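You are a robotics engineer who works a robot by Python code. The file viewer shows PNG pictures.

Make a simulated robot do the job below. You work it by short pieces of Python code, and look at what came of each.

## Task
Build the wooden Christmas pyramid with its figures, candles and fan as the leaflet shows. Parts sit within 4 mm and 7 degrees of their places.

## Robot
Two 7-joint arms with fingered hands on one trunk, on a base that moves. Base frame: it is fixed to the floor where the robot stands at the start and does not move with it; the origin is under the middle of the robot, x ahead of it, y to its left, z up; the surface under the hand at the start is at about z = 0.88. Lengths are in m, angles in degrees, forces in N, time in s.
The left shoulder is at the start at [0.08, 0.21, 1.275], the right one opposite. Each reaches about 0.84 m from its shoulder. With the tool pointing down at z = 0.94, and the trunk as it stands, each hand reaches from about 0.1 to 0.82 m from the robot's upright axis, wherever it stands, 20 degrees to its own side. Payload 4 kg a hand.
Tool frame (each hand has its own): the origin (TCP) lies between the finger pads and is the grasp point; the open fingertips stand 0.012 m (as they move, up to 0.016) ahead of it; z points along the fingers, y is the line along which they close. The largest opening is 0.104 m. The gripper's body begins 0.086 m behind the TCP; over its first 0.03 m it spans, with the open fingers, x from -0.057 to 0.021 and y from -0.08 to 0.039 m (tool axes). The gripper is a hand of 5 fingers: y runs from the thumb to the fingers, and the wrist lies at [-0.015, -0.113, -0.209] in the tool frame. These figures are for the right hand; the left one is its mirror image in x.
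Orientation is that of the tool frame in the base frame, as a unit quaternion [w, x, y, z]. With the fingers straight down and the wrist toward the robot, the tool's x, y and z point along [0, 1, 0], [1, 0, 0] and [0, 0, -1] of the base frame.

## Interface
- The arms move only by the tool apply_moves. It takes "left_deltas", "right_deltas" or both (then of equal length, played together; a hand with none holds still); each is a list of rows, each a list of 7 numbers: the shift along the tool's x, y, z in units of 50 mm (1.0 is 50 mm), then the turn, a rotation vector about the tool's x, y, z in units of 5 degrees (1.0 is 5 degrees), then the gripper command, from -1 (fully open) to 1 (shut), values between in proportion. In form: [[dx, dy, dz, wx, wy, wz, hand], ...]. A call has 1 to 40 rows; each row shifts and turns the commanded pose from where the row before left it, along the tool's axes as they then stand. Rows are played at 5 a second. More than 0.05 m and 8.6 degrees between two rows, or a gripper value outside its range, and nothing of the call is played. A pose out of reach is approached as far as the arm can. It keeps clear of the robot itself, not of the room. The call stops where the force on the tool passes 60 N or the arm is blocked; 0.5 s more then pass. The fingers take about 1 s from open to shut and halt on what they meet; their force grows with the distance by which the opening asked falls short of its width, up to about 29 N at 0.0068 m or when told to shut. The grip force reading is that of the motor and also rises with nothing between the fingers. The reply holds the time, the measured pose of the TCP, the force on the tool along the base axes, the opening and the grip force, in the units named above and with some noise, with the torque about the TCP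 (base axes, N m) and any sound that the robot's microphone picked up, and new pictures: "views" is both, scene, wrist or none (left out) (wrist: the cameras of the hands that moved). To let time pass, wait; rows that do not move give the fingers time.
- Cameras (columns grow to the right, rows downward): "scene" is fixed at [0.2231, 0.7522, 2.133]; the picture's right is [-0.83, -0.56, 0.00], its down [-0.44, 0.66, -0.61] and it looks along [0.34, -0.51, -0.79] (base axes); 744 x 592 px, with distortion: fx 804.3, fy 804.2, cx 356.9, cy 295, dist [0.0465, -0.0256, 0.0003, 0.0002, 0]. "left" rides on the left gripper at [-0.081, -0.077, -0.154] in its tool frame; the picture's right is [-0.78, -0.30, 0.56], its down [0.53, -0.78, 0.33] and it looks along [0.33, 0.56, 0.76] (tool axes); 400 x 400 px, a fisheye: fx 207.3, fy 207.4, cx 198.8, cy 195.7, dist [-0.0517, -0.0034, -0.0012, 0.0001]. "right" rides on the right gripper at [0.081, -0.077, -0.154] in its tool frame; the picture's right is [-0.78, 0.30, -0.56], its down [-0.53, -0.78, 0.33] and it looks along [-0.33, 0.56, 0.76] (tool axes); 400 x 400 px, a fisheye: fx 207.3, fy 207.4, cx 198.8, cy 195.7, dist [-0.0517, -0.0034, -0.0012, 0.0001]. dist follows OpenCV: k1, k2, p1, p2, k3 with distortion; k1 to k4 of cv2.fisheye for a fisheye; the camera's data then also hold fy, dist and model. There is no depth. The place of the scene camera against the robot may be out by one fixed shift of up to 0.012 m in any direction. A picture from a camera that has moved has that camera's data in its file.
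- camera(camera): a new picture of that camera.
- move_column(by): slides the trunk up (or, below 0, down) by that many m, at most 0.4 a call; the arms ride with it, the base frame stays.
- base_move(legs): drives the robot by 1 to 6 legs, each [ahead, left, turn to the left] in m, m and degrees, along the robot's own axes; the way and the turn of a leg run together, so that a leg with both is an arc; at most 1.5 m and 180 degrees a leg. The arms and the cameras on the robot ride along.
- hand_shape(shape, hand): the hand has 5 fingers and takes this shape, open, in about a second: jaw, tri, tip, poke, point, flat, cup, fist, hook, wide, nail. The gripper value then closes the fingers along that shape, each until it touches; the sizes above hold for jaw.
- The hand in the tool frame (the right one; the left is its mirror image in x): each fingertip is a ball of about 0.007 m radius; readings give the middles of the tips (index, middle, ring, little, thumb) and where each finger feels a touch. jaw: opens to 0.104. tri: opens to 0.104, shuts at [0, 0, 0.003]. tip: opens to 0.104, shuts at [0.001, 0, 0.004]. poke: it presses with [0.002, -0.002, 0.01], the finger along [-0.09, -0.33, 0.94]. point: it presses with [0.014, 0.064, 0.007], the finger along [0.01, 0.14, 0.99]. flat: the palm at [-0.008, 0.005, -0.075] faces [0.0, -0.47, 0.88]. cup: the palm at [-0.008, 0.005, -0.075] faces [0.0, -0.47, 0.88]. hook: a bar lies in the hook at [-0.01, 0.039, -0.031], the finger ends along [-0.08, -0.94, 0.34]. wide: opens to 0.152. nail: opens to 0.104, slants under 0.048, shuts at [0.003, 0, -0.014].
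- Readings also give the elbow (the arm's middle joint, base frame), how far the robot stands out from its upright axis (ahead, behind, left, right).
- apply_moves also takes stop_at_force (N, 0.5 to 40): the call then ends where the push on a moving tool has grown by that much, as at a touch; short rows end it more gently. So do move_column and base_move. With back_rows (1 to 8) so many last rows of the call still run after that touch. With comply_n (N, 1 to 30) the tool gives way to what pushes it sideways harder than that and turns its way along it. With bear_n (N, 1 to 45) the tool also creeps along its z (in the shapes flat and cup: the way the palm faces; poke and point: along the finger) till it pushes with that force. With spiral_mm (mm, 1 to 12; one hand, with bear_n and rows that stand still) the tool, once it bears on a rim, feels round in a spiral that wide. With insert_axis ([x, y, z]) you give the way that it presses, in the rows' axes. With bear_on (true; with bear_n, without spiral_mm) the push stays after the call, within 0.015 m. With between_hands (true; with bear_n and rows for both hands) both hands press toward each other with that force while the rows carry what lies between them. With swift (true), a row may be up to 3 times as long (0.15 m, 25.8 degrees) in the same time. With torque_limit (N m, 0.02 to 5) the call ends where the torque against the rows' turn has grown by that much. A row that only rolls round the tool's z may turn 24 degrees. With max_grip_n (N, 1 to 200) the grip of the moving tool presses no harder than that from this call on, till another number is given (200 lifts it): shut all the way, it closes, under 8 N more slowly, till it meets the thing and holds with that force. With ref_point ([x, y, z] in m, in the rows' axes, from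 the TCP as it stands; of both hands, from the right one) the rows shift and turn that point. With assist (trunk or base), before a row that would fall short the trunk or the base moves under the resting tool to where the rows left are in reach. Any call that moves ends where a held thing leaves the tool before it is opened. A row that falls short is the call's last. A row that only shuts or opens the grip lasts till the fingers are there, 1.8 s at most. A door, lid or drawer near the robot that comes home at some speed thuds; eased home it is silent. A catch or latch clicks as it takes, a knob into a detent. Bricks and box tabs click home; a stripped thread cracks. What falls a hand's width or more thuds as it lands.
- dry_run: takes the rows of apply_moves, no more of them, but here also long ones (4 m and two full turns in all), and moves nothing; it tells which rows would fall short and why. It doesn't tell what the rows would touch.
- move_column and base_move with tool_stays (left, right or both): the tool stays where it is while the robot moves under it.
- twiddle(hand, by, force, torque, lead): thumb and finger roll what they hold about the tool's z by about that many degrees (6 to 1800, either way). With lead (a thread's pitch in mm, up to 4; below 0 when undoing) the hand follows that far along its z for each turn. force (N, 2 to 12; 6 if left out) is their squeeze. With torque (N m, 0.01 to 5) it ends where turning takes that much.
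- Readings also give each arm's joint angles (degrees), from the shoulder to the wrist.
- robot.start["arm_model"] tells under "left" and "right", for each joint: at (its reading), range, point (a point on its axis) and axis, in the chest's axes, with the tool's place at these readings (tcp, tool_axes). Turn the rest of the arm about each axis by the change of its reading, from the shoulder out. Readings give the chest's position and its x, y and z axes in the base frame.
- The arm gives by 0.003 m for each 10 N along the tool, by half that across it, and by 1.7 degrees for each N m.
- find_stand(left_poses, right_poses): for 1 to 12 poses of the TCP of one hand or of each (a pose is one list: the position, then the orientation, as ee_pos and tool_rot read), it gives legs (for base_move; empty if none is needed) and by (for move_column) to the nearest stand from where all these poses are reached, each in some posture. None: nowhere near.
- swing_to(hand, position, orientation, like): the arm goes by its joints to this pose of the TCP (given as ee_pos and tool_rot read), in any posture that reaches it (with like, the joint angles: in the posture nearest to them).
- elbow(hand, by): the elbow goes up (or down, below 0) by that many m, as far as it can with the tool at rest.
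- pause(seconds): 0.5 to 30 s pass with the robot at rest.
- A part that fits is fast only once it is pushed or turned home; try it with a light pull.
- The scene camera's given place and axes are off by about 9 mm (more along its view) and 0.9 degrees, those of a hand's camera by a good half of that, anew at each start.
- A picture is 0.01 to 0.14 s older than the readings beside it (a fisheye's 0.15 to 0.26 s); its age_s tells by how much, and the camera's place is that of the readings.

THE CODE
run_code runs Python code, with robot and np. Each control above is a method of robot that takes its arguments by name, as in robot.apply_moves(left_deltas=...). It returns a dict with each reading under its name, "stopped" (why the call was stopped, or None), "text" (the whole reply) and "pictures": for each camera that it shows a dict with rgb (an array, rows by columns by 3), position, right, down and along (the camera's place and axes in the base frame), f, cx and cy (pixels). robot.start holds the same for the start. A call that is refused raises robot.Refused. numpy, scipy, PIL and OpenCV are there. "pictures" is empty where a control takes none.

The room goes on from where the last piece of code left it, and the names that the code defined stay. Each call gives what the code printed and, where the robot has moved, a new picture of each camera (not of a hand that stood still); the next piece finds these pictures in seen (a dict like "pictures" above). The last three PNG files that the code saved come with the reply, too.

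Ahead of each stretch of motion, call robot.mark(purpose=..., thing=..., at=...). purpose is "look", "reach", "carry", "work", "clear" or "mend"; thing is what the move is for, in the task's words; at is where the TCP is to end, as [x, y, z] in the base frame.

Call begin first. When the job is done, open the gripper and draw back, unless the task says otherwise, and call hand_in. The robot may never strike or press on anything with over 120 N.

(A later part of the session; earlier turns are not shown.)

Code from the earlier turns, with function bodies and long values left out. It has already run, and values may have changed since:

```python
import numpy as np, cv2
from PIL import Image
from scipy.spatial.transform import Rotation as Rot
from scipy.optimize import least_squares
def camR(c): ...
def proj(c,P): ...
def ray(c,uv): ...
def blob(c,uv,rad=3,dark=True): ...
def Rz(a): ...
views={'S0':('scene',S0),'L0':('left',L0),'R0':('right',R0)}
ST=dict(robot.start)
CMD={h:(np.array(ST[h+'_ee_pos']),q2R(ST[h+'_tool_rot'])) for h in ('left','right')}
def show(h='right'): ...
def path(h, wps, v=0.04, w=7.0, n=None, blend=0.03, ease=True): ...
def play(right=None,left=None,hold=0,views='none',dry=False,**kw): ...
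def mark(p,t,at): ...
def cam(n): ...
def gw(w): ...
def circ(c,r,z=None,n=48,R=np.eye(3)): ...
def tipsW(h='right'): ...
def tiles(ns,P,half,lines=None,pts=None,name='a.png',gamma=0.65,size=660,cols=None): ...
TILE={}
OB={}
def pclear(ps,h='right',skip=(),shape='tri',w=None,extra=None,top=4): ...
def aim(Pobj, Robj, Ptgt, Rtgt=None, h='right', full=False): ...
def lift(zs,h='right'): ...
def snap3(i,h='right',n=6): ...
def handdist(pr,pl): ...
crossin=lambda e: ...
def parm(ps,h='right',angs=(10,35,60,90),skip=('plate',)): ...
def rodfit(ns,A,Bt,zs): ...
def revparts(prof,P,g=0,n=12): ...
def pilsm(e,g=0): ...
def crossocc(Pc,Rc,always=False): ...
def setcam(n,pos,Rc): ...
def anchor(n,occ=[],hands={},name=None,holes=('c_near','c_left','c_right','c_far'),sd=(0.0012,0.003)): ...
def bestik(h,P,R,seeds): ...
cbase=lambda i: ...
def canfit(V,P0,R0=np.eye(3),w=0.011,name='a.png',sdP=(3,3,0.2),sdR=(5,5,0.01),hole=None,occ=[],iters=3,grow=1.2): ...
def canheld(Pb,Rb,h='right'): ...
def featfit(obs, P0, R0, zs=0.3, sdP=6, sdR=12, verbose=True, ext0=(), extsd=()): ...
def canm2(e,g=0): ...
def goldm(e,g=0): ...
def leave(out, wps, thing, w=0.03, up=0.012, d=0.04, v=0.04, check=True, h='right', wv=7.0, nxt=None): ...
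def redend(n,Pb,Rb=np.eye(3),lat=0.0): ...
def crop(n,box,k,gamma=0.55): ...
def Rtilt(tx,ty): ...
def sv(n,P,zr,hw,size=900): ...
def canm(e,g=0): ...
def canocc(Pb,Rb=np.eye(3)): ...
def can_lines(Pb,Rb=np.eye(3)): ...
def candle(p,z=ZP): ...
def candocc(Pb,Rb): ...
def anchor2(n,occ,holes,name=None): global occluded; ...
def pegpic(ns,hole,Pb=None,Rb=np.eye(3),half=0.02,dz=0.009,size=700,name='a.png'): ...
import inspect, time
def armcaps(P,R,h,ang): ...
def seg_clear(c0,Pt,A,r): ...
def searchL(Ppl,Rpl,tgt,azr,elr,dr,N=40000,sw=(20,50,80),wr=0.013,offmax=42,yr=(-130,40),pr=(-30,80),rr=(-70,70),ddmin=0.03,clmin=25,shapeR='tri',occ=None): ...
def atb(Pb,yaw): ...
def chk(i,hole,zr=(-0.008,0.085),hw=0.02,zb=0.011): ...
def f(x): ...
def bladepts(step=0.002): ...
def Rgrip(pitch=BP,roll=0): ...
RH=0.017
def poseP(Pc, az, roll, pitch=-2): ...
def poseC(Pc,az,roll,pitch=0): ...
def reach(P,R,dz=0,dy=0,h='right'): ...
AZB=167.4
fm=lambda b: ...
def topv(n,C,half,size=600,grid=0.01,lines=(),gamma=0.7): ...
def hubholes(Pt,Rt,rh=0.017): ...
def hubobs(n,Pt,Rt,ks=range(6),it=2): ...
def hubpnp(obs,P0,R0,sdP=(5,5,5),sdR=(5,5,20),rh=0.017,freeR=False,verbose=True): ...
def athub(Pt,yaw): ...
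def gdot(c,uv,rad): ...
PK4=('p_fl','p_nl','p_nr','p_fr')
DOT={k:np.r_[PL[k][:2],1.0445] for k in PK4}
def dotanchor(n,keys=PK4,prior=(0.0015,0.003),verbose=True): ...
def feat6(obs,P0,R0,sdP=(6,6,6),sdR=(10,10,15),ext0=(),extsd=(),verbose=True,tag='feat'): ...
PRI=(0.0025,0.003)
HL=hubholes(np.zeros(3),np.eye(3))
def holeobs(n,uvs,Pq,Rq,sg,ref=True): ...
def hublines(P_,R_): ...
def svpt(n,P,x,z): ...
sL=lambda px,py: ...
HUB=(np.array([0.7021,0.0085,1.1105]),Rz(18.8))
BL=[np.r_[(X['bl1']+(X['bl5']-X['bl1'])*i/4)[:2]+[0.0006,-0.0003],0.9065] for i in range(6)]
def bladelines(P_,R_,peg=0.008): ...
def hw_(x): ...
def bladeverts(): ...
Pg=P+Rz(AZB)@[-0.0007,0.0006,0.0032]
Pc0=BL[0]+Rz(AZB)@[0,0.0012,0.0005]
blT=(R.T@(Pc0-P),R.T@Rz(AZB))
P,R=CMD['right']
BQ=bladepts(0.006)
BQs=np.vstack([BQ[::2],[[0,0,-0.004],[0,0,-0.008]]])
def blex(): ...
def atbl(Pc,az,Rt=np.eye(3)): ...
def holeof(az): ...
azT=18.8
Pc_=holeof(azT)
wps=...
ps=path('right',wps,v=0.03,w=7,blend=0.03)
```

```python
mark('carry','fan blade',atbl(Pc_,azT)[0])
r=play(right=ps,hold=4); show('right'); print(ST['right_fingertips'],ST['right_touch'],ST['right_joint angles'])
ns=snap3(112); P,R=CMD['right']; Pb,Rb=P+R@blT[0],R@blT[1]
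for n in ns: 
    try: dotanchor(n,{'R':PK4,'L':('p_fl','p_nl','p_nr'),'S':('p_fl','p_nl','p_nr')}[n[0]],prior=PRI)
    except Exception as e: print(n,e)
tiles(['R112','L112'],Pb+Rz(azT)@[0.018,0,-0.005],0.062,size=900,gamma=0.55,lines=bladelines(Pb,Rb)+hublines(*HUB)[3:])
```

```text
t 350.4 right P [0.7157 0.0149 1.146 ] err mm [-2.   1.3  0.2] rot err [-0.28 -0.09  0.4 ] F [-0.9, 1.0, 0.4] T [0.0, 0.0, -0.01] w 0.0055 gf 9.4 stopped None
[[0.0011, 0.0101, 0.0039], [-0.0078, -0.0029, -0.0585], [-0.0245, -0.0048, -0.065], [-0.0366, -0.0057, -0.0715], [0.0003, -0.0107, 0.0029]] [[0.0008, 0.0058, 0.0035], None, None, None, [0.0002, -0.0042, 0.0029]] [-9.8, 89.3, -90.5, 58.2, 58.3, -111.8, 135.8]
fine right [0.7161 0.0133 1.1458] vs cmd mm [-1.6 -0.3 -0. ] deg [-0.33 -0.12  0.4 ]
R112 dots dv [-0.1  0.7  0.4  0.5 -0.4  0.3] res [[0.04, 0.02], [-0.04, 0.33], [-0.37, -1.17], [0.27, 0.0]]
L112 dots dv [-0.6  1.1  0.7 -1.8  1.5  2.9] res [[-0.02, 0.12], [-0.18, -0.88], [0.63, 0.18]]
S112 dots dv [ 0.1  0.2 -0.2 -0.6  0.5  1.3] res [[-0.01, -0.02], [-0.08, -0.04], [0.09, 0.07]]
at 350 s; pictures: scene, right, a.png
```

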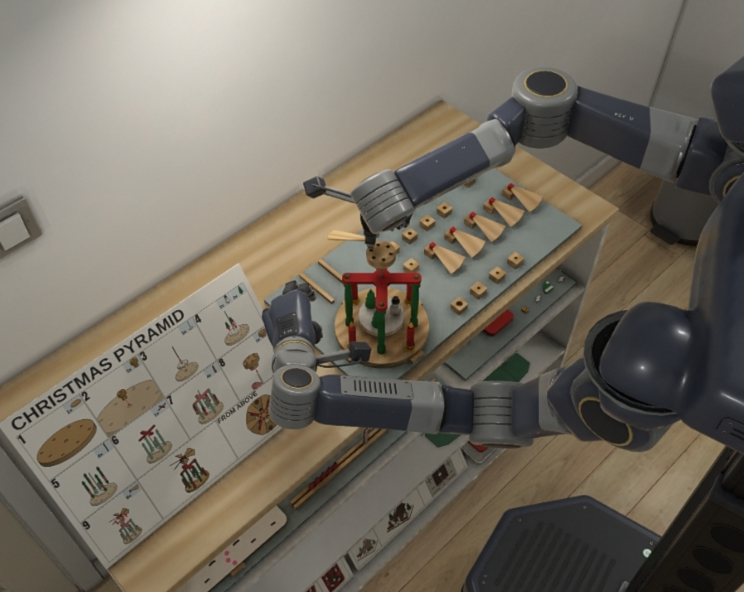

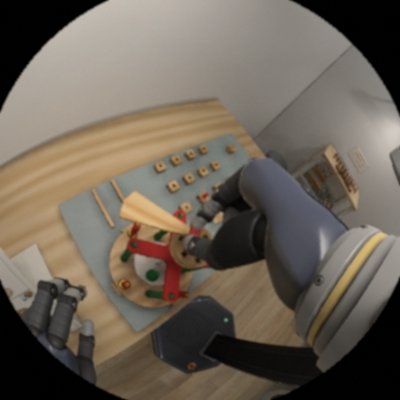

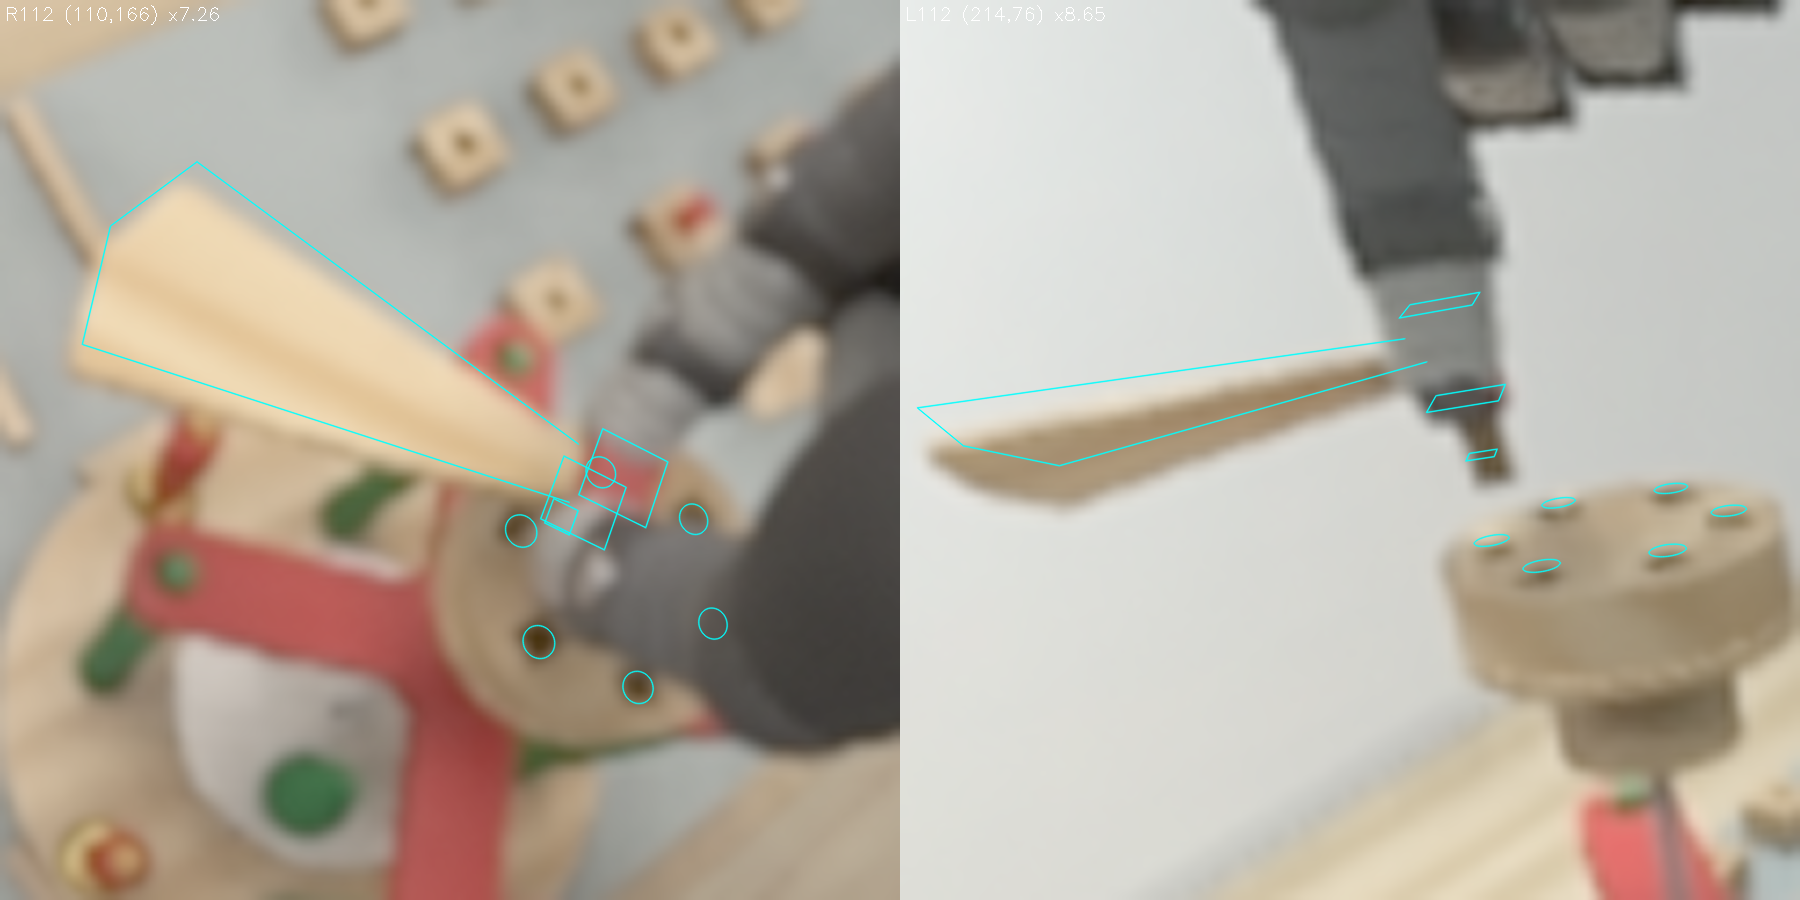

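```python
tiles(['R112','L112'],Pb+Rz(azT)@[-0.012,0,-0.012],0.032,size=900,gamma=0.55,name='a.png'); T1=dict(TILE)
tiles(['R112','L112'],Pb+Rz(azT)@[0.038,0,0.005],0.045,size=900,gamma=0.7,name='b.png'); T2=dict(TILE)
```

```text
at 350 s; pictures: a.png, b.png
```

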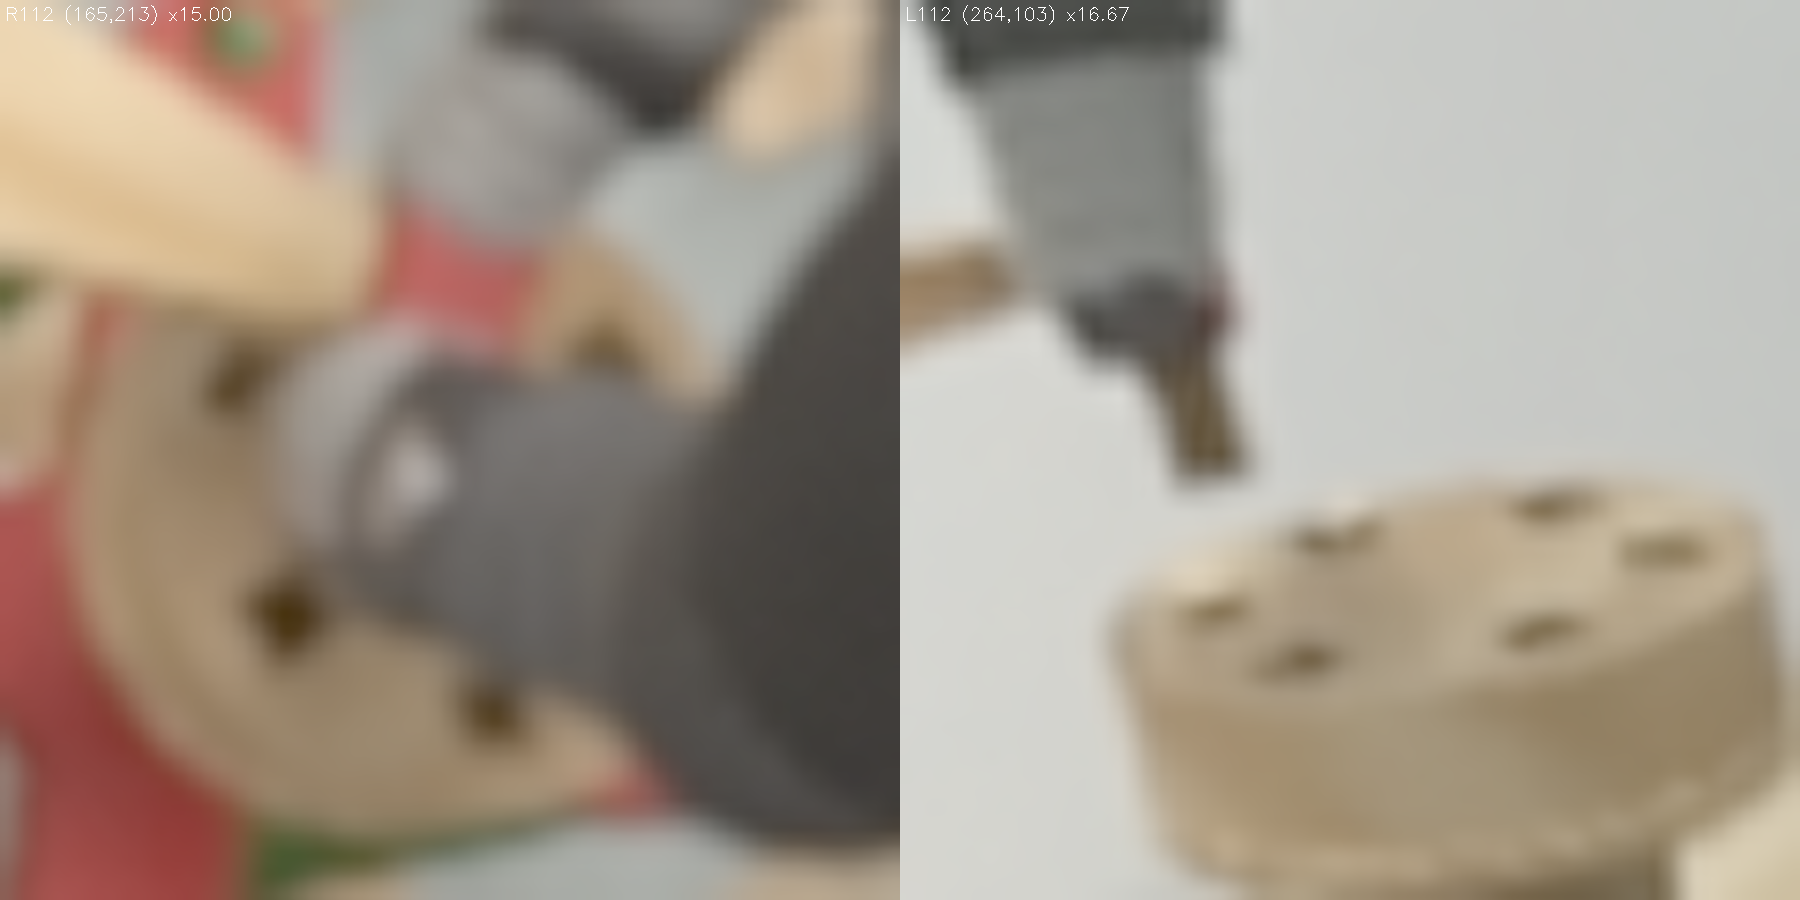

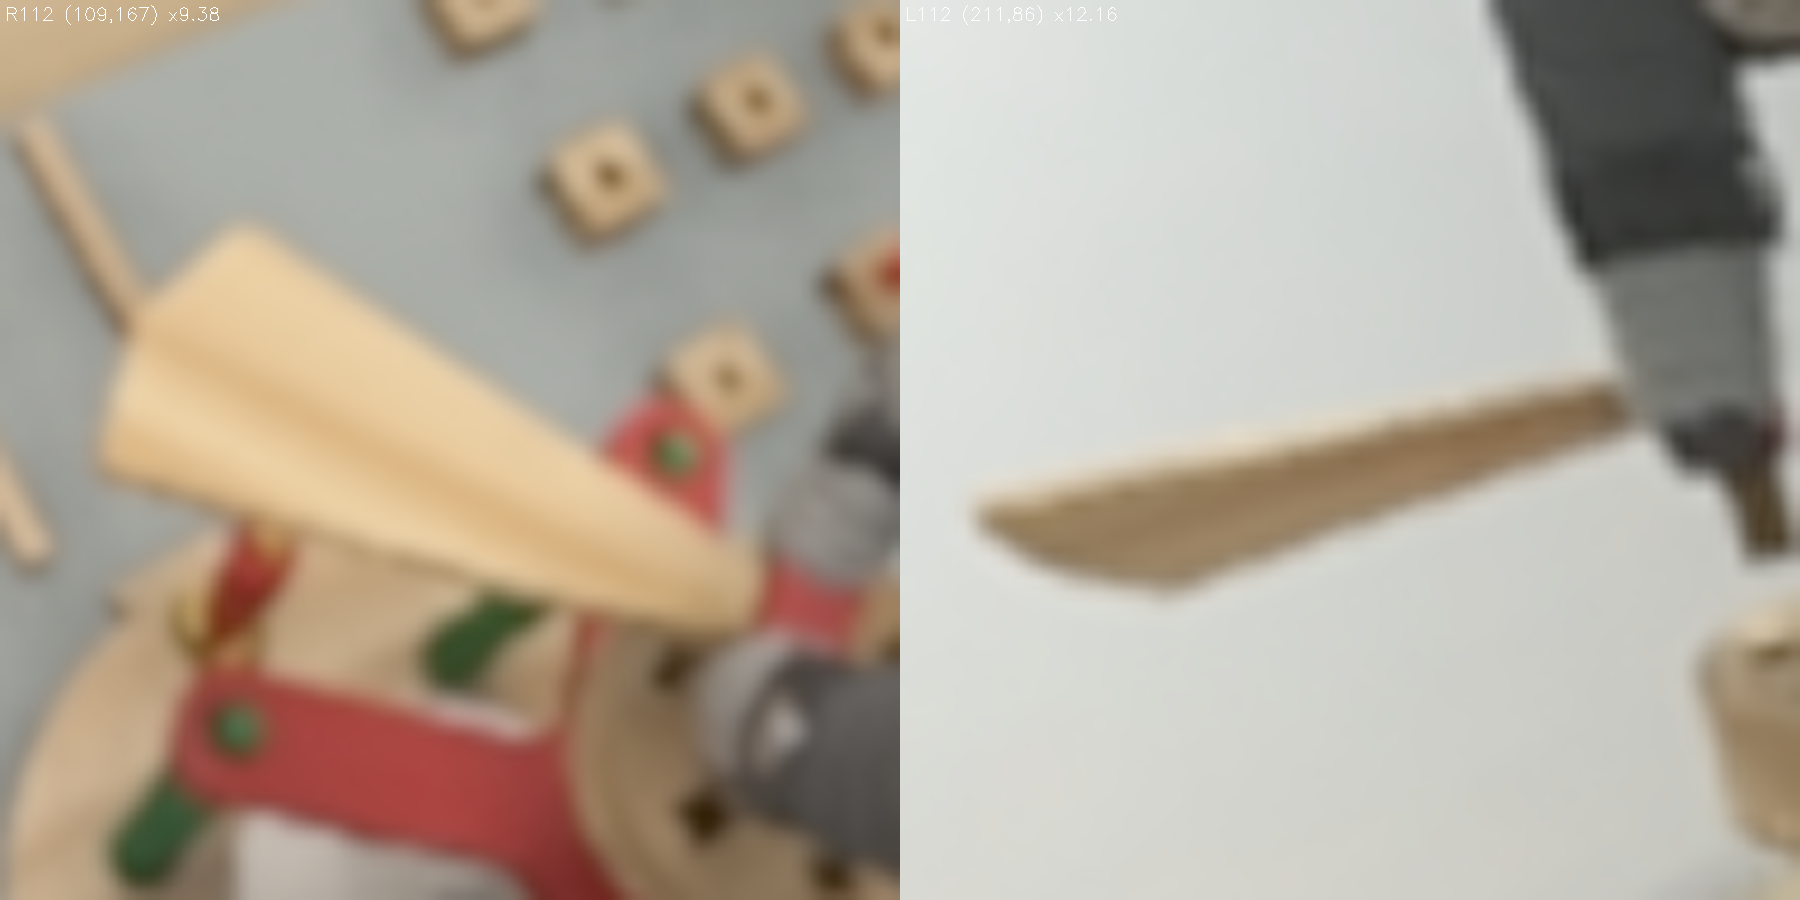

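```python
from scipy.spatial import ConvexHull
from scipy.ndimage import map_coordinates
G0=dict(w0=6.0,xc=68.5,wc=22.0,xt=73.5,pit=27.0,t=2.0,zp=7.5,cw=5.0,ch=13.0,pl=10.0,pw=2.1)
def plateV(g):
    c_,s_=np.cos(np.radians(g['pit'])),np.sin(np.radians(g['pit'])); o=[(5,-g['w0']),(g['xc'],-g['wc']),(g['xt'],0),(g['xc'],g['wc']),(5,g['w0'])]
    return np.array([[x,y*c_-h*s_,g['zp']+y*s_+h*c_] for h in (g['t']/2,-g['t']/2) for x,y in o])*1e-3
def boxV(a,z0,z1): return np.array([[x,y,z] for z in (z1,z0) for x,y in ((a,a),(-a,a),(-a,-a),(a,-a))])*1e-3
cubeV=lambda g:boxV(g['cw'],0,g['ch']); pegV=lambda g:boxV(g['pw'],-g['pl'],0)
def prof(c,uv,nn,ts): 
    p=uv[None]+ts[:,None]*nn[None]; return np.stack([map_coordinates(c['f32'][...,k],[p[:,1],p[:,0]],order=3,mode='nearest',prefilter=False) if False else map_coordinates(c['f32'][...,k],[p[:,1],p[:,0]],order=1,mode='nearest') for k in range(3)],1)
def edgepts(n,Vl,P_,R_,ok=None,inside=None,half=3.2,step=2.5,minc=22,margin=2.5):
    c=cam(n); W=Vl@R_.T+P_; d=W-c['position']; ax=d.mean(0); ax/=np.linalg.norm(ax); e1=np.cross(ax,[0.3,0.1,1]); e1/=np.linalg.norm(e1); e2=np.cross(ax,e1)
    h=ConvexHull(np.c_[d@e1,d@e2]/(d@ax)[:,None]).vertices; uc=proj(c,W.mean(0))[0]; out=[]; ts=np.linspace(-half,half,33); H_,W_=c['f32'].shape[:2]
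    for i,j in zip(h,np.roll(h,-1)):
        L=np.linalg.norm(np.diff(proj(c,W[[i,j]]),axis=0))
        if L<2*margin: continue
        for u in np.linspace(margin/L,1-margin/L,max(1,int((L-2*margin)/step)+1)) if L>2*margin+1 else [0.5]:
            ql=Vl[i]+(Vl[j]-Vl[i])*u
            if ok is not None and not ok(ql,ql@R_.T+P_,c): continue
            uv,u2=proj(c,np.array([W[i]+(W[j]-W[i])*u,W[i]+(W[j]-W[i])*(u+0.01)])); t=(u2-uv)/np.linalg.norm(u2-uv); nn=np.array([t[1],-t[0]])
            if nn@(uv-uc)<0: nn=-nn
            if views[n][0]!='scene' and np.hypot(uv[0]-c['cx'],uv[1]-c['cy'])>198 or min(uv)<5 or uv[0]>W_-6 or uv[1]>H_-6: continue
            p=prof(c,uv,nn,ts); ci,co=p[:5].mean(0),p[-5:].mean(0); dv=ci-co; cn=np.linalg.norm(dv)
            if cn<minc or (inside and not inside(ci,co)): continue
            al=(p-co)@dv/cn**2
            if al.max()>1.3 or al.min()<-0.3 or np.linalg.norm(p-co-al[:,None]*dv,axis=1).max()>0.35*cn+3: continue
            t0=ts[0]+np.trapezoid(np.clip(al,-0.1,1.1),ts) 
            m=uv+nn*t0; r_=ray(c,m); sg=np.sign(np.cross(r_,W[j]-W[i])@(W.mean(0)-c['position']))
            out.append((n,i,j,r_,c['position'],sg,m,min(1,cn/60),np.linalg.norm(W[i]-c['position'])/c['f']))
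    return out
def edgeres(E,W):
    if not E: return np.zeros(0)
    i=np.array([e[1] for e in E]); j=np.array([e[2] for e in E]); r_=np.array([e[3] for e in E]); c0=np.array([e[4] for e in E]); sg=np.array([e[5] for e in E])
    nn=np.cross(r_,W[j]-W[i]); nn/=np.linalg.norm(nn,axis=1)[:,None]; return ((W[i]-c0)*nn).sum(1)*sg*1e3   # >0: the measured edge lies outside the model
wood=lambda ci,co:(ci[0]-ci[2])/(ci.sum()+1)>0.085 and ci[1]/ci[0]>0.68
woodgrey=lambda ci,co:wood(ci,co) and (co[0]-co[2])/(co.sum()+1)<0.06
red=lambda ci,co:ci[1]/ci[0]<0.6 and co[1]/co[0]>0.7
VB=[('R107',1),('R107',2),('R108',1),('R108',2),('R111',1),('R111',2),('R111',3),('R97',0),('R97',1),('R98',0),('R98',1),('R99',0),('R100',0),('R100',1),('R89',0),('R89',1),('R89',2),('R90',0),('R90',1),('R90',2),('R84',1),('R84',2),('R85',1),('R68',1),('R73',1),('R73',2)]
VN=sorted(set(n for n,b in VB)); gk=['w0','xc','wc','xt','pit','t','zp','cw']; gs=np.array([2,3,3,3,4,1,3,1])
def unp(x):
    g=dict(G0); g.update({k:G0[k]+x[i] for i,k in enumerate(gk)}); o=len(gk)
    bp=[(BL[b]+x[o+4*b:o+4*b+3]*1e-3,Rz(AZB+x[o+4*b+3])) for b in range(4)]; o+=16
    return g,bp,{n:x[o+3*i:o+3*i+3]*1e-3 for i,n in enumerate(VN)},x[-2:]
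x=np.zeros(len(gk)+16+3*len(VN)+2)
for it in range(4):
    g,bp,vo,gr=unp(x); E=[(n,b,edgepts(n,plateV(g),bp[b][0]+vo[n],bp[b][1],ok=lambda q,w,c:q[0]>0.012,inside=woodgrey),edgepts(n,cubeV(g),bp[b][0]+vo[n],bp[b][1],ok=lambda q,w,c:q[2]>0.0125 or q[0]<-0.004,inside=red,half=2.6,step=2,margin=2)) for n,b in VB]
    def f(x):
        g,bp,vo,gr=unp(x); Vp,Vc=plateV(g),cubeV(g); r=[]
        for n,b,ep,ec in E:
            P_,R_=bp[b][0]+vo[n],bp[b][1]
            r+= [(edgeres(ep,Vp@R_.T+P_)-gr[0])*np.array([e[7] for e in ep])/0.25,(edgeres(ec,Vc@R_.T+P_)-gr[1])*np.array([e[7] for e in ec])/0.25]
        o=len(gk); return np.r_[np.concatenate(r),x[:o]/gs,x[o:o+16]/np.tile([1.5,1.5,1.5,1.5],4),x[o+16:-2]/1.2,x[-2:]/0.2]
    s=least_squares(f,x,loss='soft_l1',max_nfev=8); x=s.x
g,bp,vo,gr=unp(x); sd=np.sqrt(np.diag(np.linalg.inv(s.jac.T@s.jac)))
print({k:round(v,2) for k,v in g.items()},sd[:8].round(2),gr,'n',len(s.fun),'med',np.median(abs(s.fun)))
print(x[8:24].reshape(4,4).round(2)); print({n:(v*1000).round(1).tolist() for n,v in vo.items()})
```

```text
{'w0': np.float64(6.42), 'xc': np.float64(68.63), 'wc': np.float64(20.7), 'xt': np.float64(72.63), 'pit': np.float64(30.07), 't': np.float64(1.05), 'zp': np.float64(7.36), 'cw': np.float64(4.79), 'ch': 13.0, 'pl': 10.0, 'pw': 2.1} [0.27 0.32 0.32 0.37 0.38 0.32 0.16 0.16] [ 0.2318 -0.0491] n 1114 med 0.41286644673242534
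[[-0.18 -0.55  1.59 -0.84]
 [-0.07  0.04  1.64 -0.53]
 [ 0.04  0.14  1.35 -0.7 ]
 [-0.34 -0.84  0.42 -2.01]]
{'R100': [-3.3, -0.8, 2.5], 'R107': [0.6, -0.0, 1.5], 'R108': [0.8, -0.5, 0.1], 'R111': [-0.1, -0.4, 0.9], 'R68': [-0.3, 0.3, 0.0], 'R73': [0.2, 0.1, 0.2], 'R84': [0.1, -0.1, 0.7], 'R85': [-0.0, -0.3, 0.6], 'R89': [0.1, 0.3, -0.5], 'R90': [-0.1, 0.1, -1.0], 'R97': [0.5, 0.1, -0.0], 'R98': [-0.7, 0.0, 0.2], 'R99': [-0.2, 0.4, -1.4]}
at 350 s; pictures: none, as the robot has not moved
```

```python
G=dict(w0=6.6,xc=68.8,wc=20.9,xt=72.85,pit=30.0,t=1.4,zp=5.8,cw=4.9,ch=11.5,pl=10.0,pw=2.1)
BL=[np.r_[BL[i][:2],0.9095] for i in range(6)]; AZB=166.9; BP=30.0; ZPL=0.0058; CH=0.0115
def bladelines(P_,R_,peg=True):
    V=plateV(G); cl=lambda A:np.vstack([A,A[:1]]); dn=lambda A:np.vstack([np.linspace(A[i],A[i+1],6) for i in range(len(A)-1)])
    return [dn(V[:5])@R_.T+P_,cl(cubeV(G)[:4])@R_.T+P_,cl(cubeV(G)[4:])@R_.T+P_]+([cl(pegV(G)[4:])@R_.T+P_] if peg else [])
def fingerfree(h='right',m=0.002):
    P,R=CMD[h]; t=tipsW(h)[[0,4]]; tl=np.array(ST[h+'_fingertips'])[[0,4]]; k=tl[0,1]*1000-25; Q=[];r=[]
    for ch,rs in (([tl[0]*1000,(3,33+0.75*k,-9-0.1*k),(8,40+0.42*k,-31-0.1*k)],[8,9,10]),([tl[1]*1000,(0,-36-0.75*k,-14-0.1*k),(0,-39-0.4*k,-52-0.1*k)],[9,11,14])):
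        for i in range(2): Q.append(np.linspace(ch[i],ch[i+1],8)); r.append(np.linspace(rs[i],rs[i+1],8))
    Q=np.vstack(Q)*1e-3@R.T+P; r=np.concatenate(r)*1e-3+m
    return lambda q,w,c: seg_clear2(c['position'],w,Q,r)>0
def seg_clear2(c0,Pt,A,r):
    d=c0-Pt; d=d/np.linalg.norm(d); return (np.linalg.norm(np.cross(A-Pt,d),axis=1)-r).min()
def joint(ns,Pb0,Rb0,Ph0,Rh0,hubobs_=(),blobs=(),placed=(),sdB=(4,4,4,5,5,6),sdH=(1,1,0.3,1,1,4),peg=(),cube=(),fitpeg=False,its=3,name='a.png',verbose=True,plate=None,xmin=0.013):
    # hubobs_/blobs: (view,uv,xyz local,sig mm); first view (hand camera) may shift
    ff=fingerfree(); nR=ns[0]; plate=ns if plate is None else plate; npl=len(placed)
    def un(x):
        g=dict(G); g['pl']+=x[21]; g['pw']+=x[22]
        Pb,Rb=Pb0+x[:3]*1e-3,Rot.from_rotvec(np.radians(x[3:6])).as_matrix()@Rb0; Ph,Rh=Ph0+x[6:9]*1e-3,Rot.from_rotvec(np.radians(x[9:12])).as_matrix()@Rh0
        off={n:np.zeros(3) for n in ns}; off[nR]=x[12:15]*1e-3
        if len(ns)>2: off[ns[2]]=x[15:18]*1e-3
        pp=[(Ph+Rh@(Rz(60*k)[:,0]*RH),Rh@Rz(60*k)@Rot.from_rotvec(np.radians(x[23+3*i:26+3*i])).as_matrix()) for i,k in enumerate(placed)]
        return g,Pb,Rb,Ph,Rh,off,dict(zip(ns,x[18:21])),pp
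    x=np.zeros(23+3*npl); pri=np.r_[sdB,sdH,[2.0]*3,[1.5]*3,[0.25]*3,(2,0.4) if fitpeg else (0.1,0.05),np.tile([1.5,2.5,3],npl)]
    def ptres(n,uv,Q):
        c=cam(n); d=ray(c,uv); v=Q-c['position']; v=v-d*(v@d); u1=np.cross(d,[0,0,1]); u1/=np.linalg.norm(u1); return np.array([v@u1,v@np.cross(d,u1)])*1e3
    for it in range(its):
        g,Pb,Rb,Ph,Rh,off,gr,pp=un(x); hf=4.5 if it==0 else 3.0; E=[]
        for n in plate: E.append((n,'p',edgepts(n,plateV(g),Pb+off[n],Rb,ok=lambda q,w,c:q[0]>xmin and ff(q,w,c),inside=wood,half=hf,step=3)))
        if it>0:
            for n in peg: E.append((n,'g',edgepts(n,pegV(g),Pb+off[n],Rb,ok=lambda q,w,c:q[2]<-0.003,half=2.0,step=1.5,margin=1.2)))
            for n in cube: E.append((n,'c',edgepts(n,cubeV(g),Pb+off[n],Rb,ok=lambda q,w,c:ff(q,w,c) and (q[2]>0.011 or q[0]<-0.004),inside=red,half=2.6,step=1.5,margin=1.8)))
        def f(x,det=False):
            g,Pb,Rb,Ph,Rh,off,gr,pp=un(x); V={'p':plateV(g),'g':pegV(g),'c':cubeV(g)}; r=[]
            for n,k,e in E: r.append((edgeres(e,V[k]@Rb.T+Pb+off[n])-gr[n]*(k=='p'))*np.array([q[7] for q in e])/(0.5 if k=='p' else 0.35))
            for n,uv,q,sg in hubobs_: r.append(ptres(n,uv,Ph+Rh@q+off[n])/sg)
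            for n,uv,q,sg in blobs: r.append(ptres(n,uv,Pb+Rb@(q(g) if callable(q) else q)+off[n])/sg)
            if det: return r
            return np.r_[np.concatenate(r),np.tile(x/pri/2,4)]
        s=least_squares(f,x,jac=lambda x:np.stack([(f(x+0.03*e_)-f(x-0.03*e_))/0.06 for e_ in np.eye(len(x))],1),loss='soft_l1',max_nfev=12); x=s.x
    g,Pb,Rb,Ph,Rh,off,gr,pp=un(x); r=f(x,True); C=np.linalg.inv(s.jac.T@s.jac)
    k=int(np.round((np.degrees(np.arctan2(Rb[1,0],Rb[0,0]))-np.degrees(np.arctan2(Rh[1,0],Rh[0,0])))/60)); Rk=Rh@Rz(60*k); Hk=Ph+Rk[:,0]*RH
    def rel(x):
        g,Pb,Rb,Ph,Rh,*_=un(x); Rk=Rh@Rz(60*k); return np.r_[(Pb-Rb[:,2]*g['pl']*1e-3-Ph-Rk[:,0]*RH)*1e3,np.degrees(Rot.from_matrix(Rk.T@Rb).as_rotvec())]
    J=np.stack([(rel(x+0.03*e_)-rel(x-0.03*e_))/0.06 for e_ in np.eye(len(x))],1)
    if verbose:
        print('edges',[(n,k_,len(e),round(float(np.median(abs(r[i]))),2) if len(e) else None) for i,(n,k_,e) in enumerate(E)],'pts',[q.round(1).tolist() for q in r[len(E):]])
        print('hub',Ph.round(4),'yaw',np.degrees(np.arctan2(Rh[1,0],Rh[0,0])).round(1),'tilt',np.degrees(Rh[:2,2]).round(1),'Roff',x[12:15].round(1),'grow',x[18:21].round(2),'peg',round(g['pl'],2),round(g['pw'],2))
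        print('tip-hole mm',rel(x)[:3].round(2),'roll,droop,yaw',rel(x)[3:].round(1),'sd',np.sqrt(np.diag(J@C@J.T)).round(2))
    if name:
        ims=[]; size=min(900,1900//len(ns))
        for n in ns:
            L=bladelines(Pb+off[n],Rb)+[circ(h_+off[n],0.0025,R=Rh) for h_ in hubholes(Ph,Rh)]+[circ(Ph+off[n],0.0247,R=Rh)]
            tiles([n],Pb+Rb@[0.02,0,-0.005],0.06,lines=L,size=size,gamma=0.6,name='t.png'); a=np.array(Image.open('t.png')).copy(); o0=TILE[n](0,0); sc=1/(TILE[n](1,0)-o0)[0]
            for n_,k_,e in E:
                if n_==n:
                    for q in e: cv2.circle(a,tuple(np.round((q[6]-o0)*sc).astype(int)),2,(255,0,255),-1)
            ims.append(a)
        Image.fromarray(np.hstack(ims)).save(name)
    return dict(Pb=Pb,Rb=Rb,Ph=Ph,Rh=Rh,Hk=Hk,Rk=Rk,g=g,off=off,tip=Pb-Rb[:,2]*g['pl']*1e-3)
def hobs(n,uvs,Ph,Rh,sg,ref=True,rad=2.5):
    c=cam(n); U_=proj(c,hubholes(Ph,Rh)); out=[]
    for u in uvs:
        if ref: u=blob(c,u,rad)
        out.append((n,u,HL[np.linalg.norm(U_-u,axis=1).argmin()],sg))
    return out
tR,tL=T1['R112'],T1['L112']
ho=hobs('R112',[tR(287,613),tR(490,712)],*HUB,0.25)+hobs('R112',[tR(242,378),tR(607,352)],*HUB,0.5,False)+hobs('L112',[tL(*p) for p in ((313,610),(398,663),(643,631),(763,550),(655,506),(432,536))],*HUB,0.3,False)
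# move the left view into the hub's frame once
cL=cam('L112'); print(np.array([proj(cL,HUB[0]+HUB[1]@q)[0]-u for n,u,q,sg in ho if n=='L112']).round(2))
```

```text
[[-0.44 -1.18]
 [ 0.23 -1.43]
 [ 0.1  -1.29]
 [-0.03 -1.02]
 [-0.26 -0.96]
 [ 0.15 -1.09]]
at 350 s; pictures: none, as the robot has not moved
```

```python
def alignview(n,ho,Ph,Rh):
    c=cam(n); ob=[(u,Ph+Rh@q,sg) for n_,u,q,sg in ho if n_==n]; Rc=camR(c)
    f=lambda x:np.concatenate([(proj(c,Q-Rc@np.r_[x,0]*1e-3)[0]-u)/sg for u,Q,sg in ob])
    s=least_squares(f,np.zeros(2),jac=lambda x:np.stack([(f(x+0.05*e_)-f(x-0.05*e_))/0.1 for e_ in np.eye(2)],1)); setcam(n,c['position']+Rc@np.r_[s.x,0]*1e-3,Rc); return s.x
print(alignview('L112',ho,*HUB))
cL=cam('L112'); LK=('p_fl','p_nl','p_nr'); LREF='L112'
DOTL={}
for k in LK:
    u=gdot(cL,proj(cL,DOT[k]+[0,0,0.0015])[0],max(2.3,0.0042*cL['f']/np.linalg.norm(cL['position']-DOT[k]))); DOTL[k]=cL['position']+ray(cL,u)*np.linalg.norm(cL['position']-DOT[k])
print({k:((DOTL[k]-DOT[k])*1000).round(1) for k in LK})
def lanchor(n):
    # the left arm rests: take the reference pose and remove the small picture shift seen on the fixed frame
    a=cam(LREF)['f32']; b=views[n][1]['f32']; box=np.s_[178:300,250:345]
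    ga,gb=[np.ascontiguousarray((x[...,1]-x[...,0])[box]).astype(np.float32) for x in (a,b)]
    w=np.eye(2,3,dtype=np.float32); cc,w=cv2.findTransformECC(ga,gb,w,cv2.MOTION_TRANSLATION,(3,60,1e-5),None,1); sh=w[:,2]
    c=cam(LREF); u0=np.array([297.,235]); r0,r1=ray(c,u0),ray(c,u0+sh); dR=Rot.from_rotvec(np.cross(r1,r0)).as_matrix()
    setcam(n,c['position'],dR@camR(c)); print(n,'shift px',sh.round(2),'cc',round(cc,3))
lanchor('L111'); lanchor('L106')
P,R=CMD['right']; blT=(blT[0]+blT[1]@[0,0,0.0015],blT[1]); Pb,Rb=P+R@blT[0],R@blT[1]
bo=[('L112',tL(311,483),lambda g:np.array([0,0,-g['pl']*1e-3]),0.3)]
J=joint(['R112','L112'],Pb+[0,0,-0.001],Rb,*HUB,ho,bo,peg=['L112'],cube=['R112'],fitpeg=True,its=4)
```

```text
[ 0.1154 -1.4133]
{'p_fl': array([ 0.1, -0.9,  1.3]), 'p_nl': array([-0.2, -0.4,  0.4]), 'p_nr': array([ 1. , -0.6,  1.4])}
L111 shift px [-0.24  0.29] cc 0.989
L106 shift px [-0.1   0.11] cc 0.987
edges [('R112', 'p', 46, 0.21), ('L112', 'p', 31, 0.33), ('L112', 'g', 10, 0.33), ('R112', 'c', 0, None)] pts [[-1.0, 0.8], [0.0, 0.1], [0.8, -0.7], [0.5, -0.2], [-1.7, -0.1], [1.3, -0.2], [0.8, -0.1], [0.1, 0.2], [-1.1, 0.1], [0.6, 0.1], [1.3, -1.6]]
hub [0.702  0.0086 1.1105] yaw 19.0 tilt [0.2 0.2] Roff [1.  0.3 2.1] grow [-0.09 -0.2   0.  ] peg 11.36 2.46
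tip-hole mm [-2.59 -1.44  9.48] roll,droop,yaw [-2.7  3.   1.7] sd [0.34 0.46 0.36 0.86 0.67 0.72]
at 350 s; pictures: t.png, a.png
```

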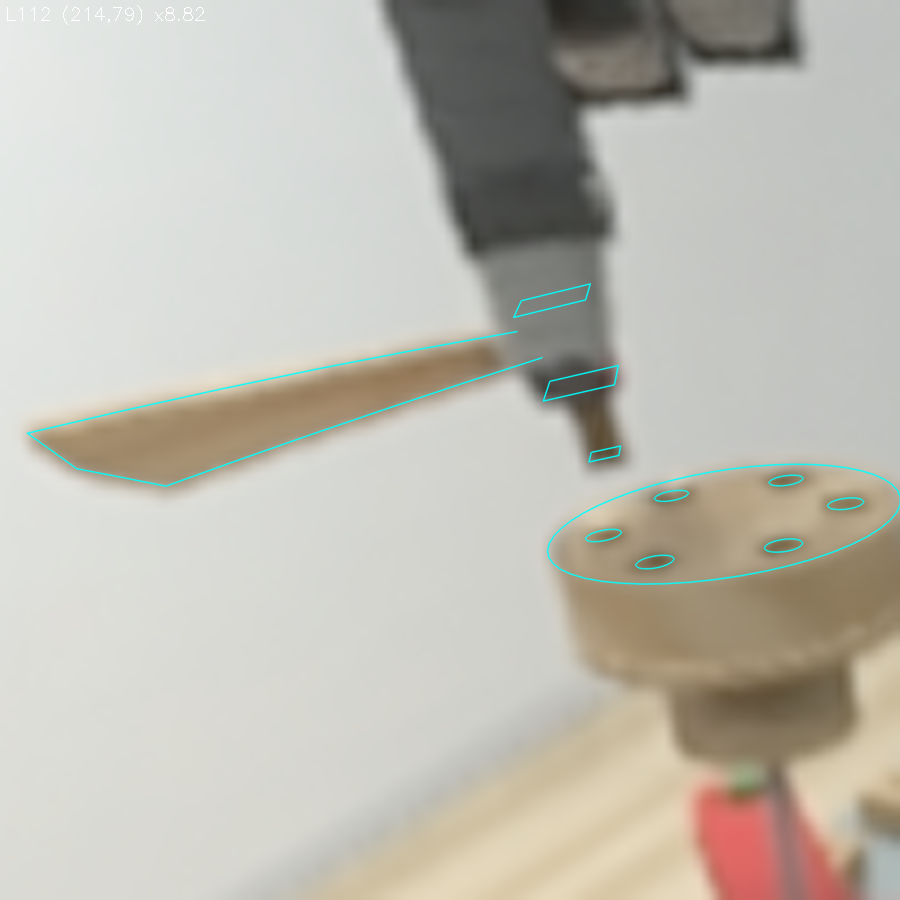

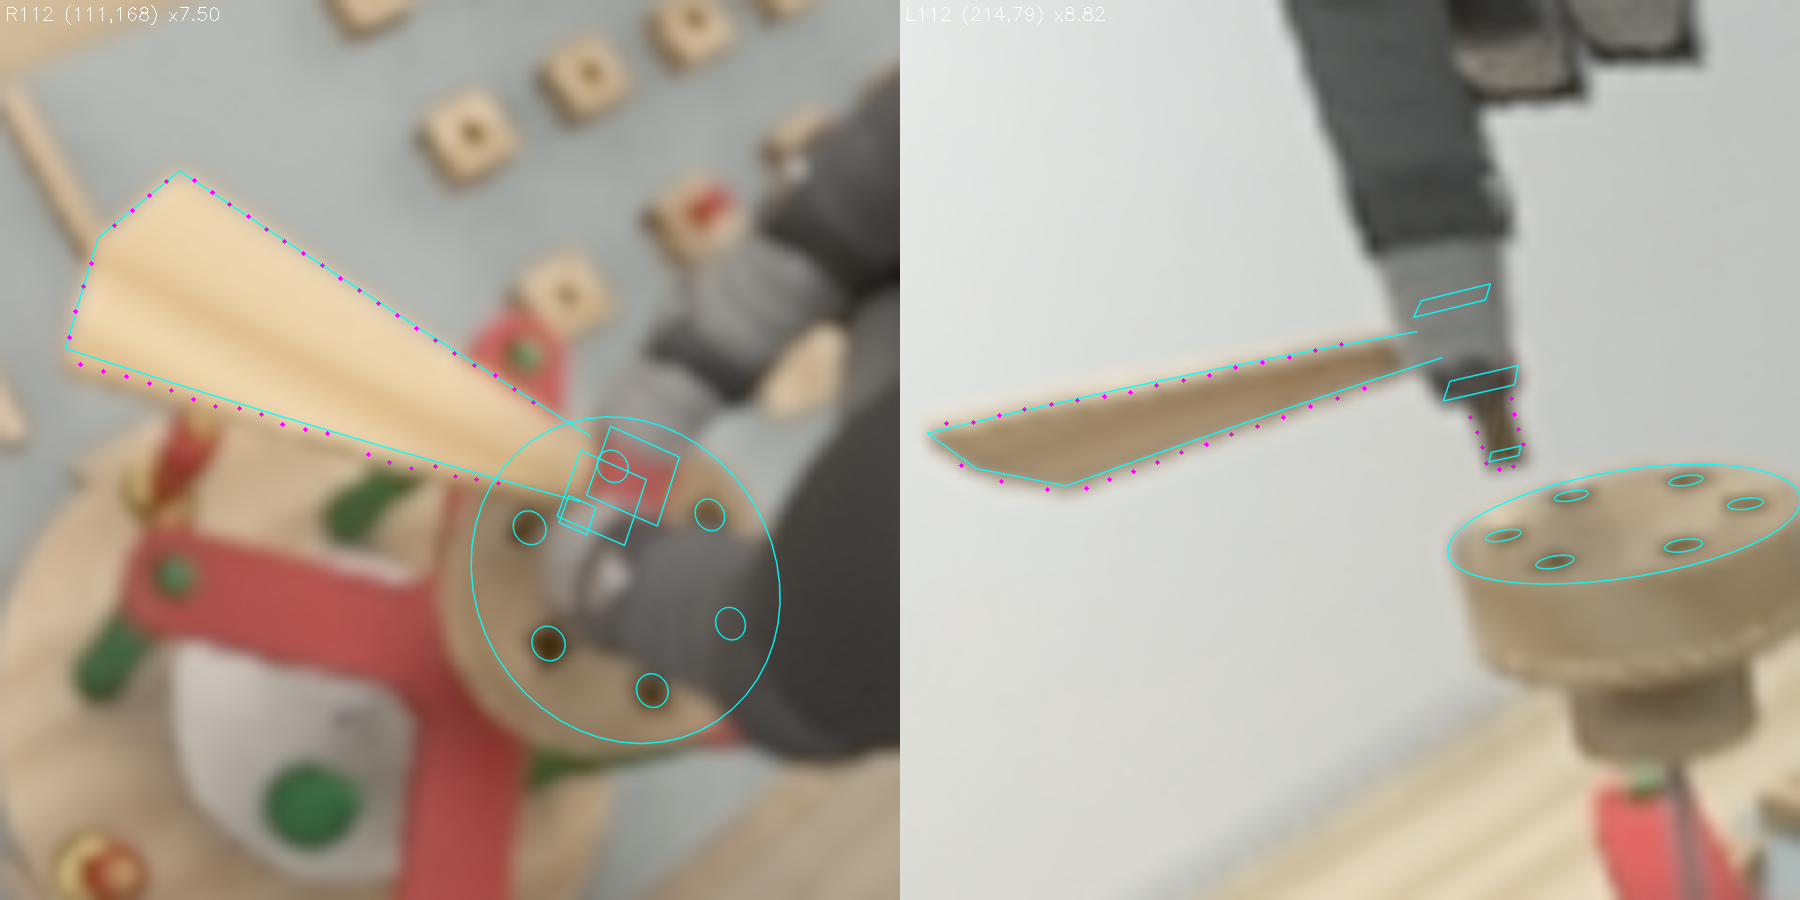

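```python
src=inspect.getsource(joint)
src=src.replace("for n in plate: E.append((n,'p',edgepts(n,plateV(g),Pb+off[n],Rb,","for n in plate:\n            un_=(cam(n)['position']-Pb)@(Rb@[0,-0.5,0.866])<0\n            E.append((n,'u' if un_ else 'p',edgepts(n,plateV(g)[5:] if un_ else plateV(g),Pb+off[n],Rb,")
src=src.replace("V={'p':plateV(g),","V={'u':plateV(g)[5:],'p':plateV(g),").replace("gr[n]*(k=='p')","gr[n]*(k in 'pu')").replace("0.5 if k=='p' else","0.5 if k in 'pu' else").replace("name='t.png')","name=name)").replace("Image.open('t.png')","Image.open(name)")
JSRC=src; exec(src)
J=joint(['R112','L112'],Pb+[0,0,-0.001],Rb,*HUB,ho,bo,peg=['L112'],cube=['R112'],fitpeg=True,its=4)
print(((J['Pb']-Pb)*1000).round(1))
```

```text
edges [('R112', 'p', 45, 0.26), ('L112', 'u', 31, 0.35), ('L112', 'g', 12, 0.33), ('R112', 'c', 0, None)] pts [[-1.0, 0.7], [0.0, -0.0], [0.8, -0.7], [0.5, -0.2], [-1.8, -0.1], [1.2, -0.2], [0.7, -0.1], [0.0, 0.2], [-1.1, 0.1], [0.6, 0.1], [1.4, -1.6]]
hub [0.702  0.0087 1.1106] yaw 19.0 tilt [0.3 0.3] Roff [1.  0.1 2. ] grow [ 0.02  0.12 -0.  ] peg 11.99 2.5
tip-hole mm [-2.99 -0.8   9.65] roll,droop,yaw [-1.6  3.1  1.6] sd [0.34 0.47 0.36 0.86 0.66 0.72]
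[-1.   0.4  0.1]
at 350 s; pictures: a.png
```

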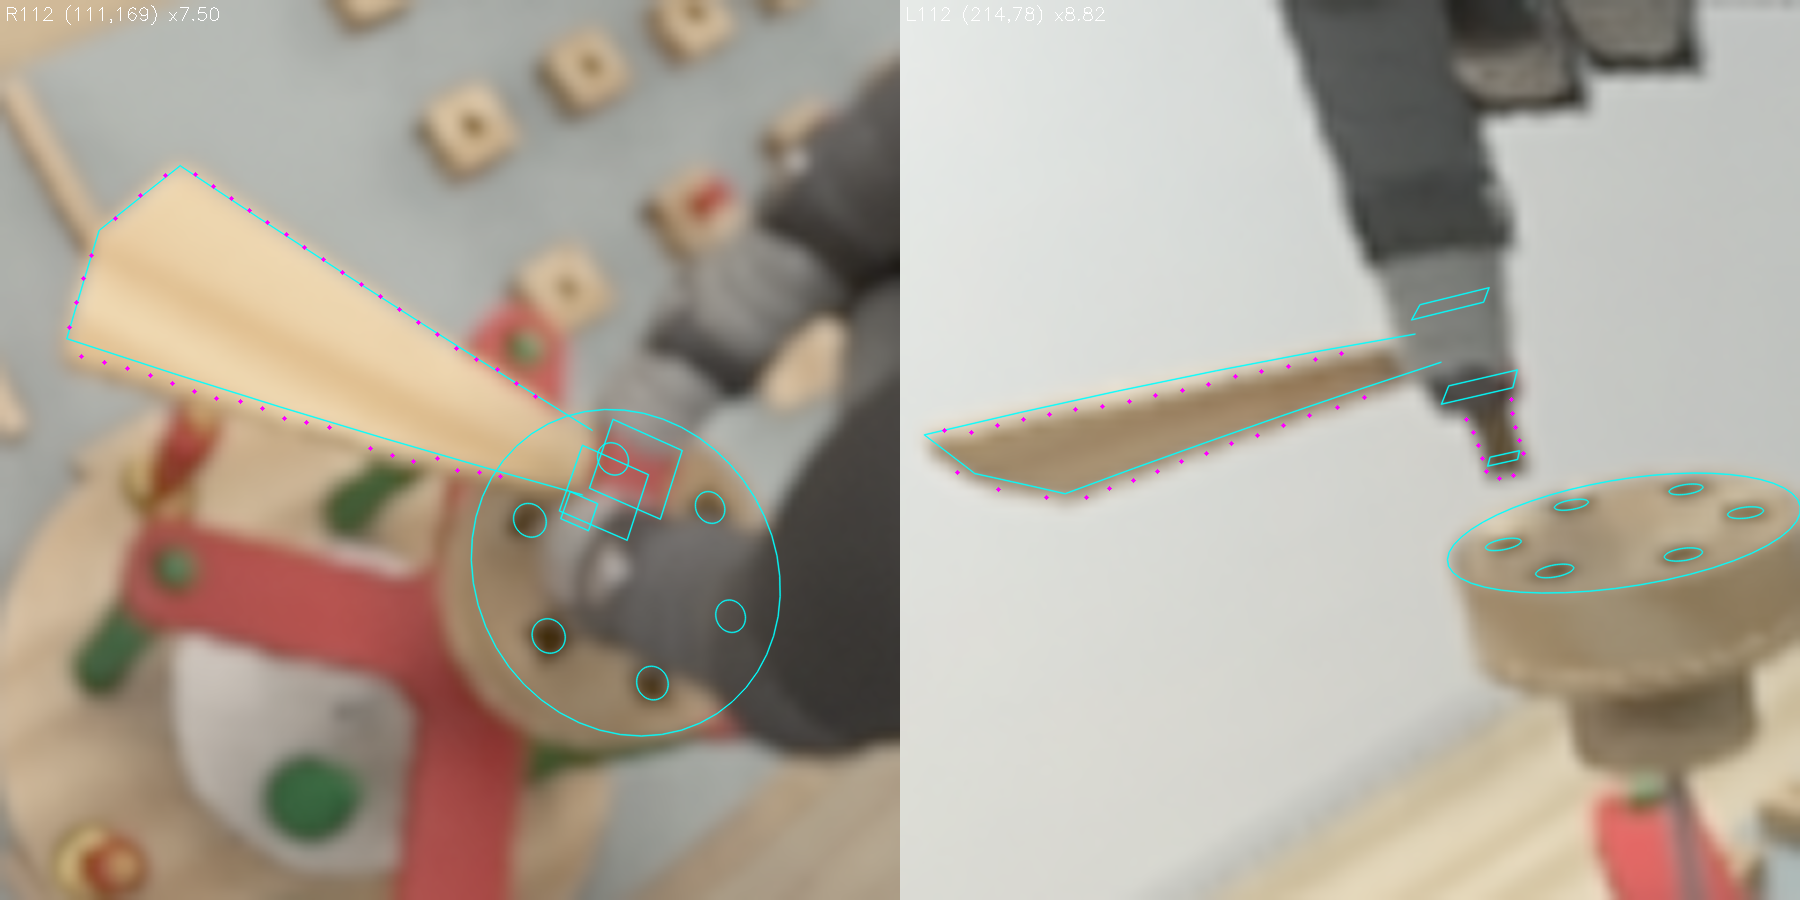

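```python
G['pl']=12.0; G['pw']=2.4
def bringto(J,h=0.0025,d=(0,0),hold=4,rot=True):
    Pn,Rn=aim(J['tip'],J['Rb'],J['Hk']+[d[0],d[1],h],J['Rk'] if rot else J['Rb']); P,R=CMD['right']
    print('move mm',((Pn-P)*1000).round(1),'deg',np.degrees(Rot.from_matrix(Rn@R.T).as_rotvec()).round(1))
    up=min(0.005,max(0.0008,(J['tip'][2]-J['Hk'][2]-h)*0.7)); ang=np.degrees(Rot.from_matrix(Rn@R.T).magnitude())
    ps=path('right',[(Pn+[0,0,up],Rn)],n=max(2,int(np.ceil(ang/3)),int(np.ceil(np.linalg.norm(Pn+[0,0,up]-P)/0.006))),ease=False)+[(Pn+[0,0,up*u],Rn,1.0) for u in ((0.5,0.15,0) if up>0.002 else (0,))]
    r=play(right=ps,hold=hold); show('right'); return r
def inhand(J,n):
    global blC
    c=cam(n); blC=(camR(c).T@(J['Pb']+J['off'][n]-c['position']),camR(c).T@J['Rb'])
def fromhand(n): c=cam(n); return c['position']+camR(c)@blC[0],camR(c)@blC[1]
inhand(J,'R112'); offR=J['off']['R112']; HUB=(J['Ph'],J['Rh'])
mark('carry','fan blade',atbl(J['Hk'],19)[0])
r=bringto(J)
ns=snap3(113); lanchor('L113'); dotanchor('R113',('p_fl','p_nl','p_fr'),prior=PRI)
Pb,Rb=fromhand('R113')
tiles(['R113','L113'],HUB[0]+Rz(19)@[0.008,0,0.006],0.032,size=900,gamma=0.55,name='a.png',lines=[circ(h_,0.0005) for h_ in hubholes(*HUB)]); T1=dict(TILE)
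```

```text
move mm [ 1.9 -0.3 -7.2] deg [ 2.5 -2.4 -1.6]
t 352.3 right P [0.7192 0.0142 1.1397] err mm [1.2 1.2 1.1] rot err [ 0.04  0.08 -0.1 ] F [-0.3, 0.7, 0.8] T [0.03, 0.02, -0.01] w 0.0055 gf 9.5 stopped None
fine right [0.7191 0.0137 1.1397] vs cmd mm [1.1 0.7 1.1] deg [ 0.06  0.09 -0.15]
L113 shift px [ 0.01 -0.04] cc 0.999
R113 dots dv [0.4 0.2 1.3 0.1 1.3 2. ] res [[0.01, 0.06], [-0.15, -0.05], [0.16, -0.01]]
at 352 s; pictures: scene, right, a.png
```

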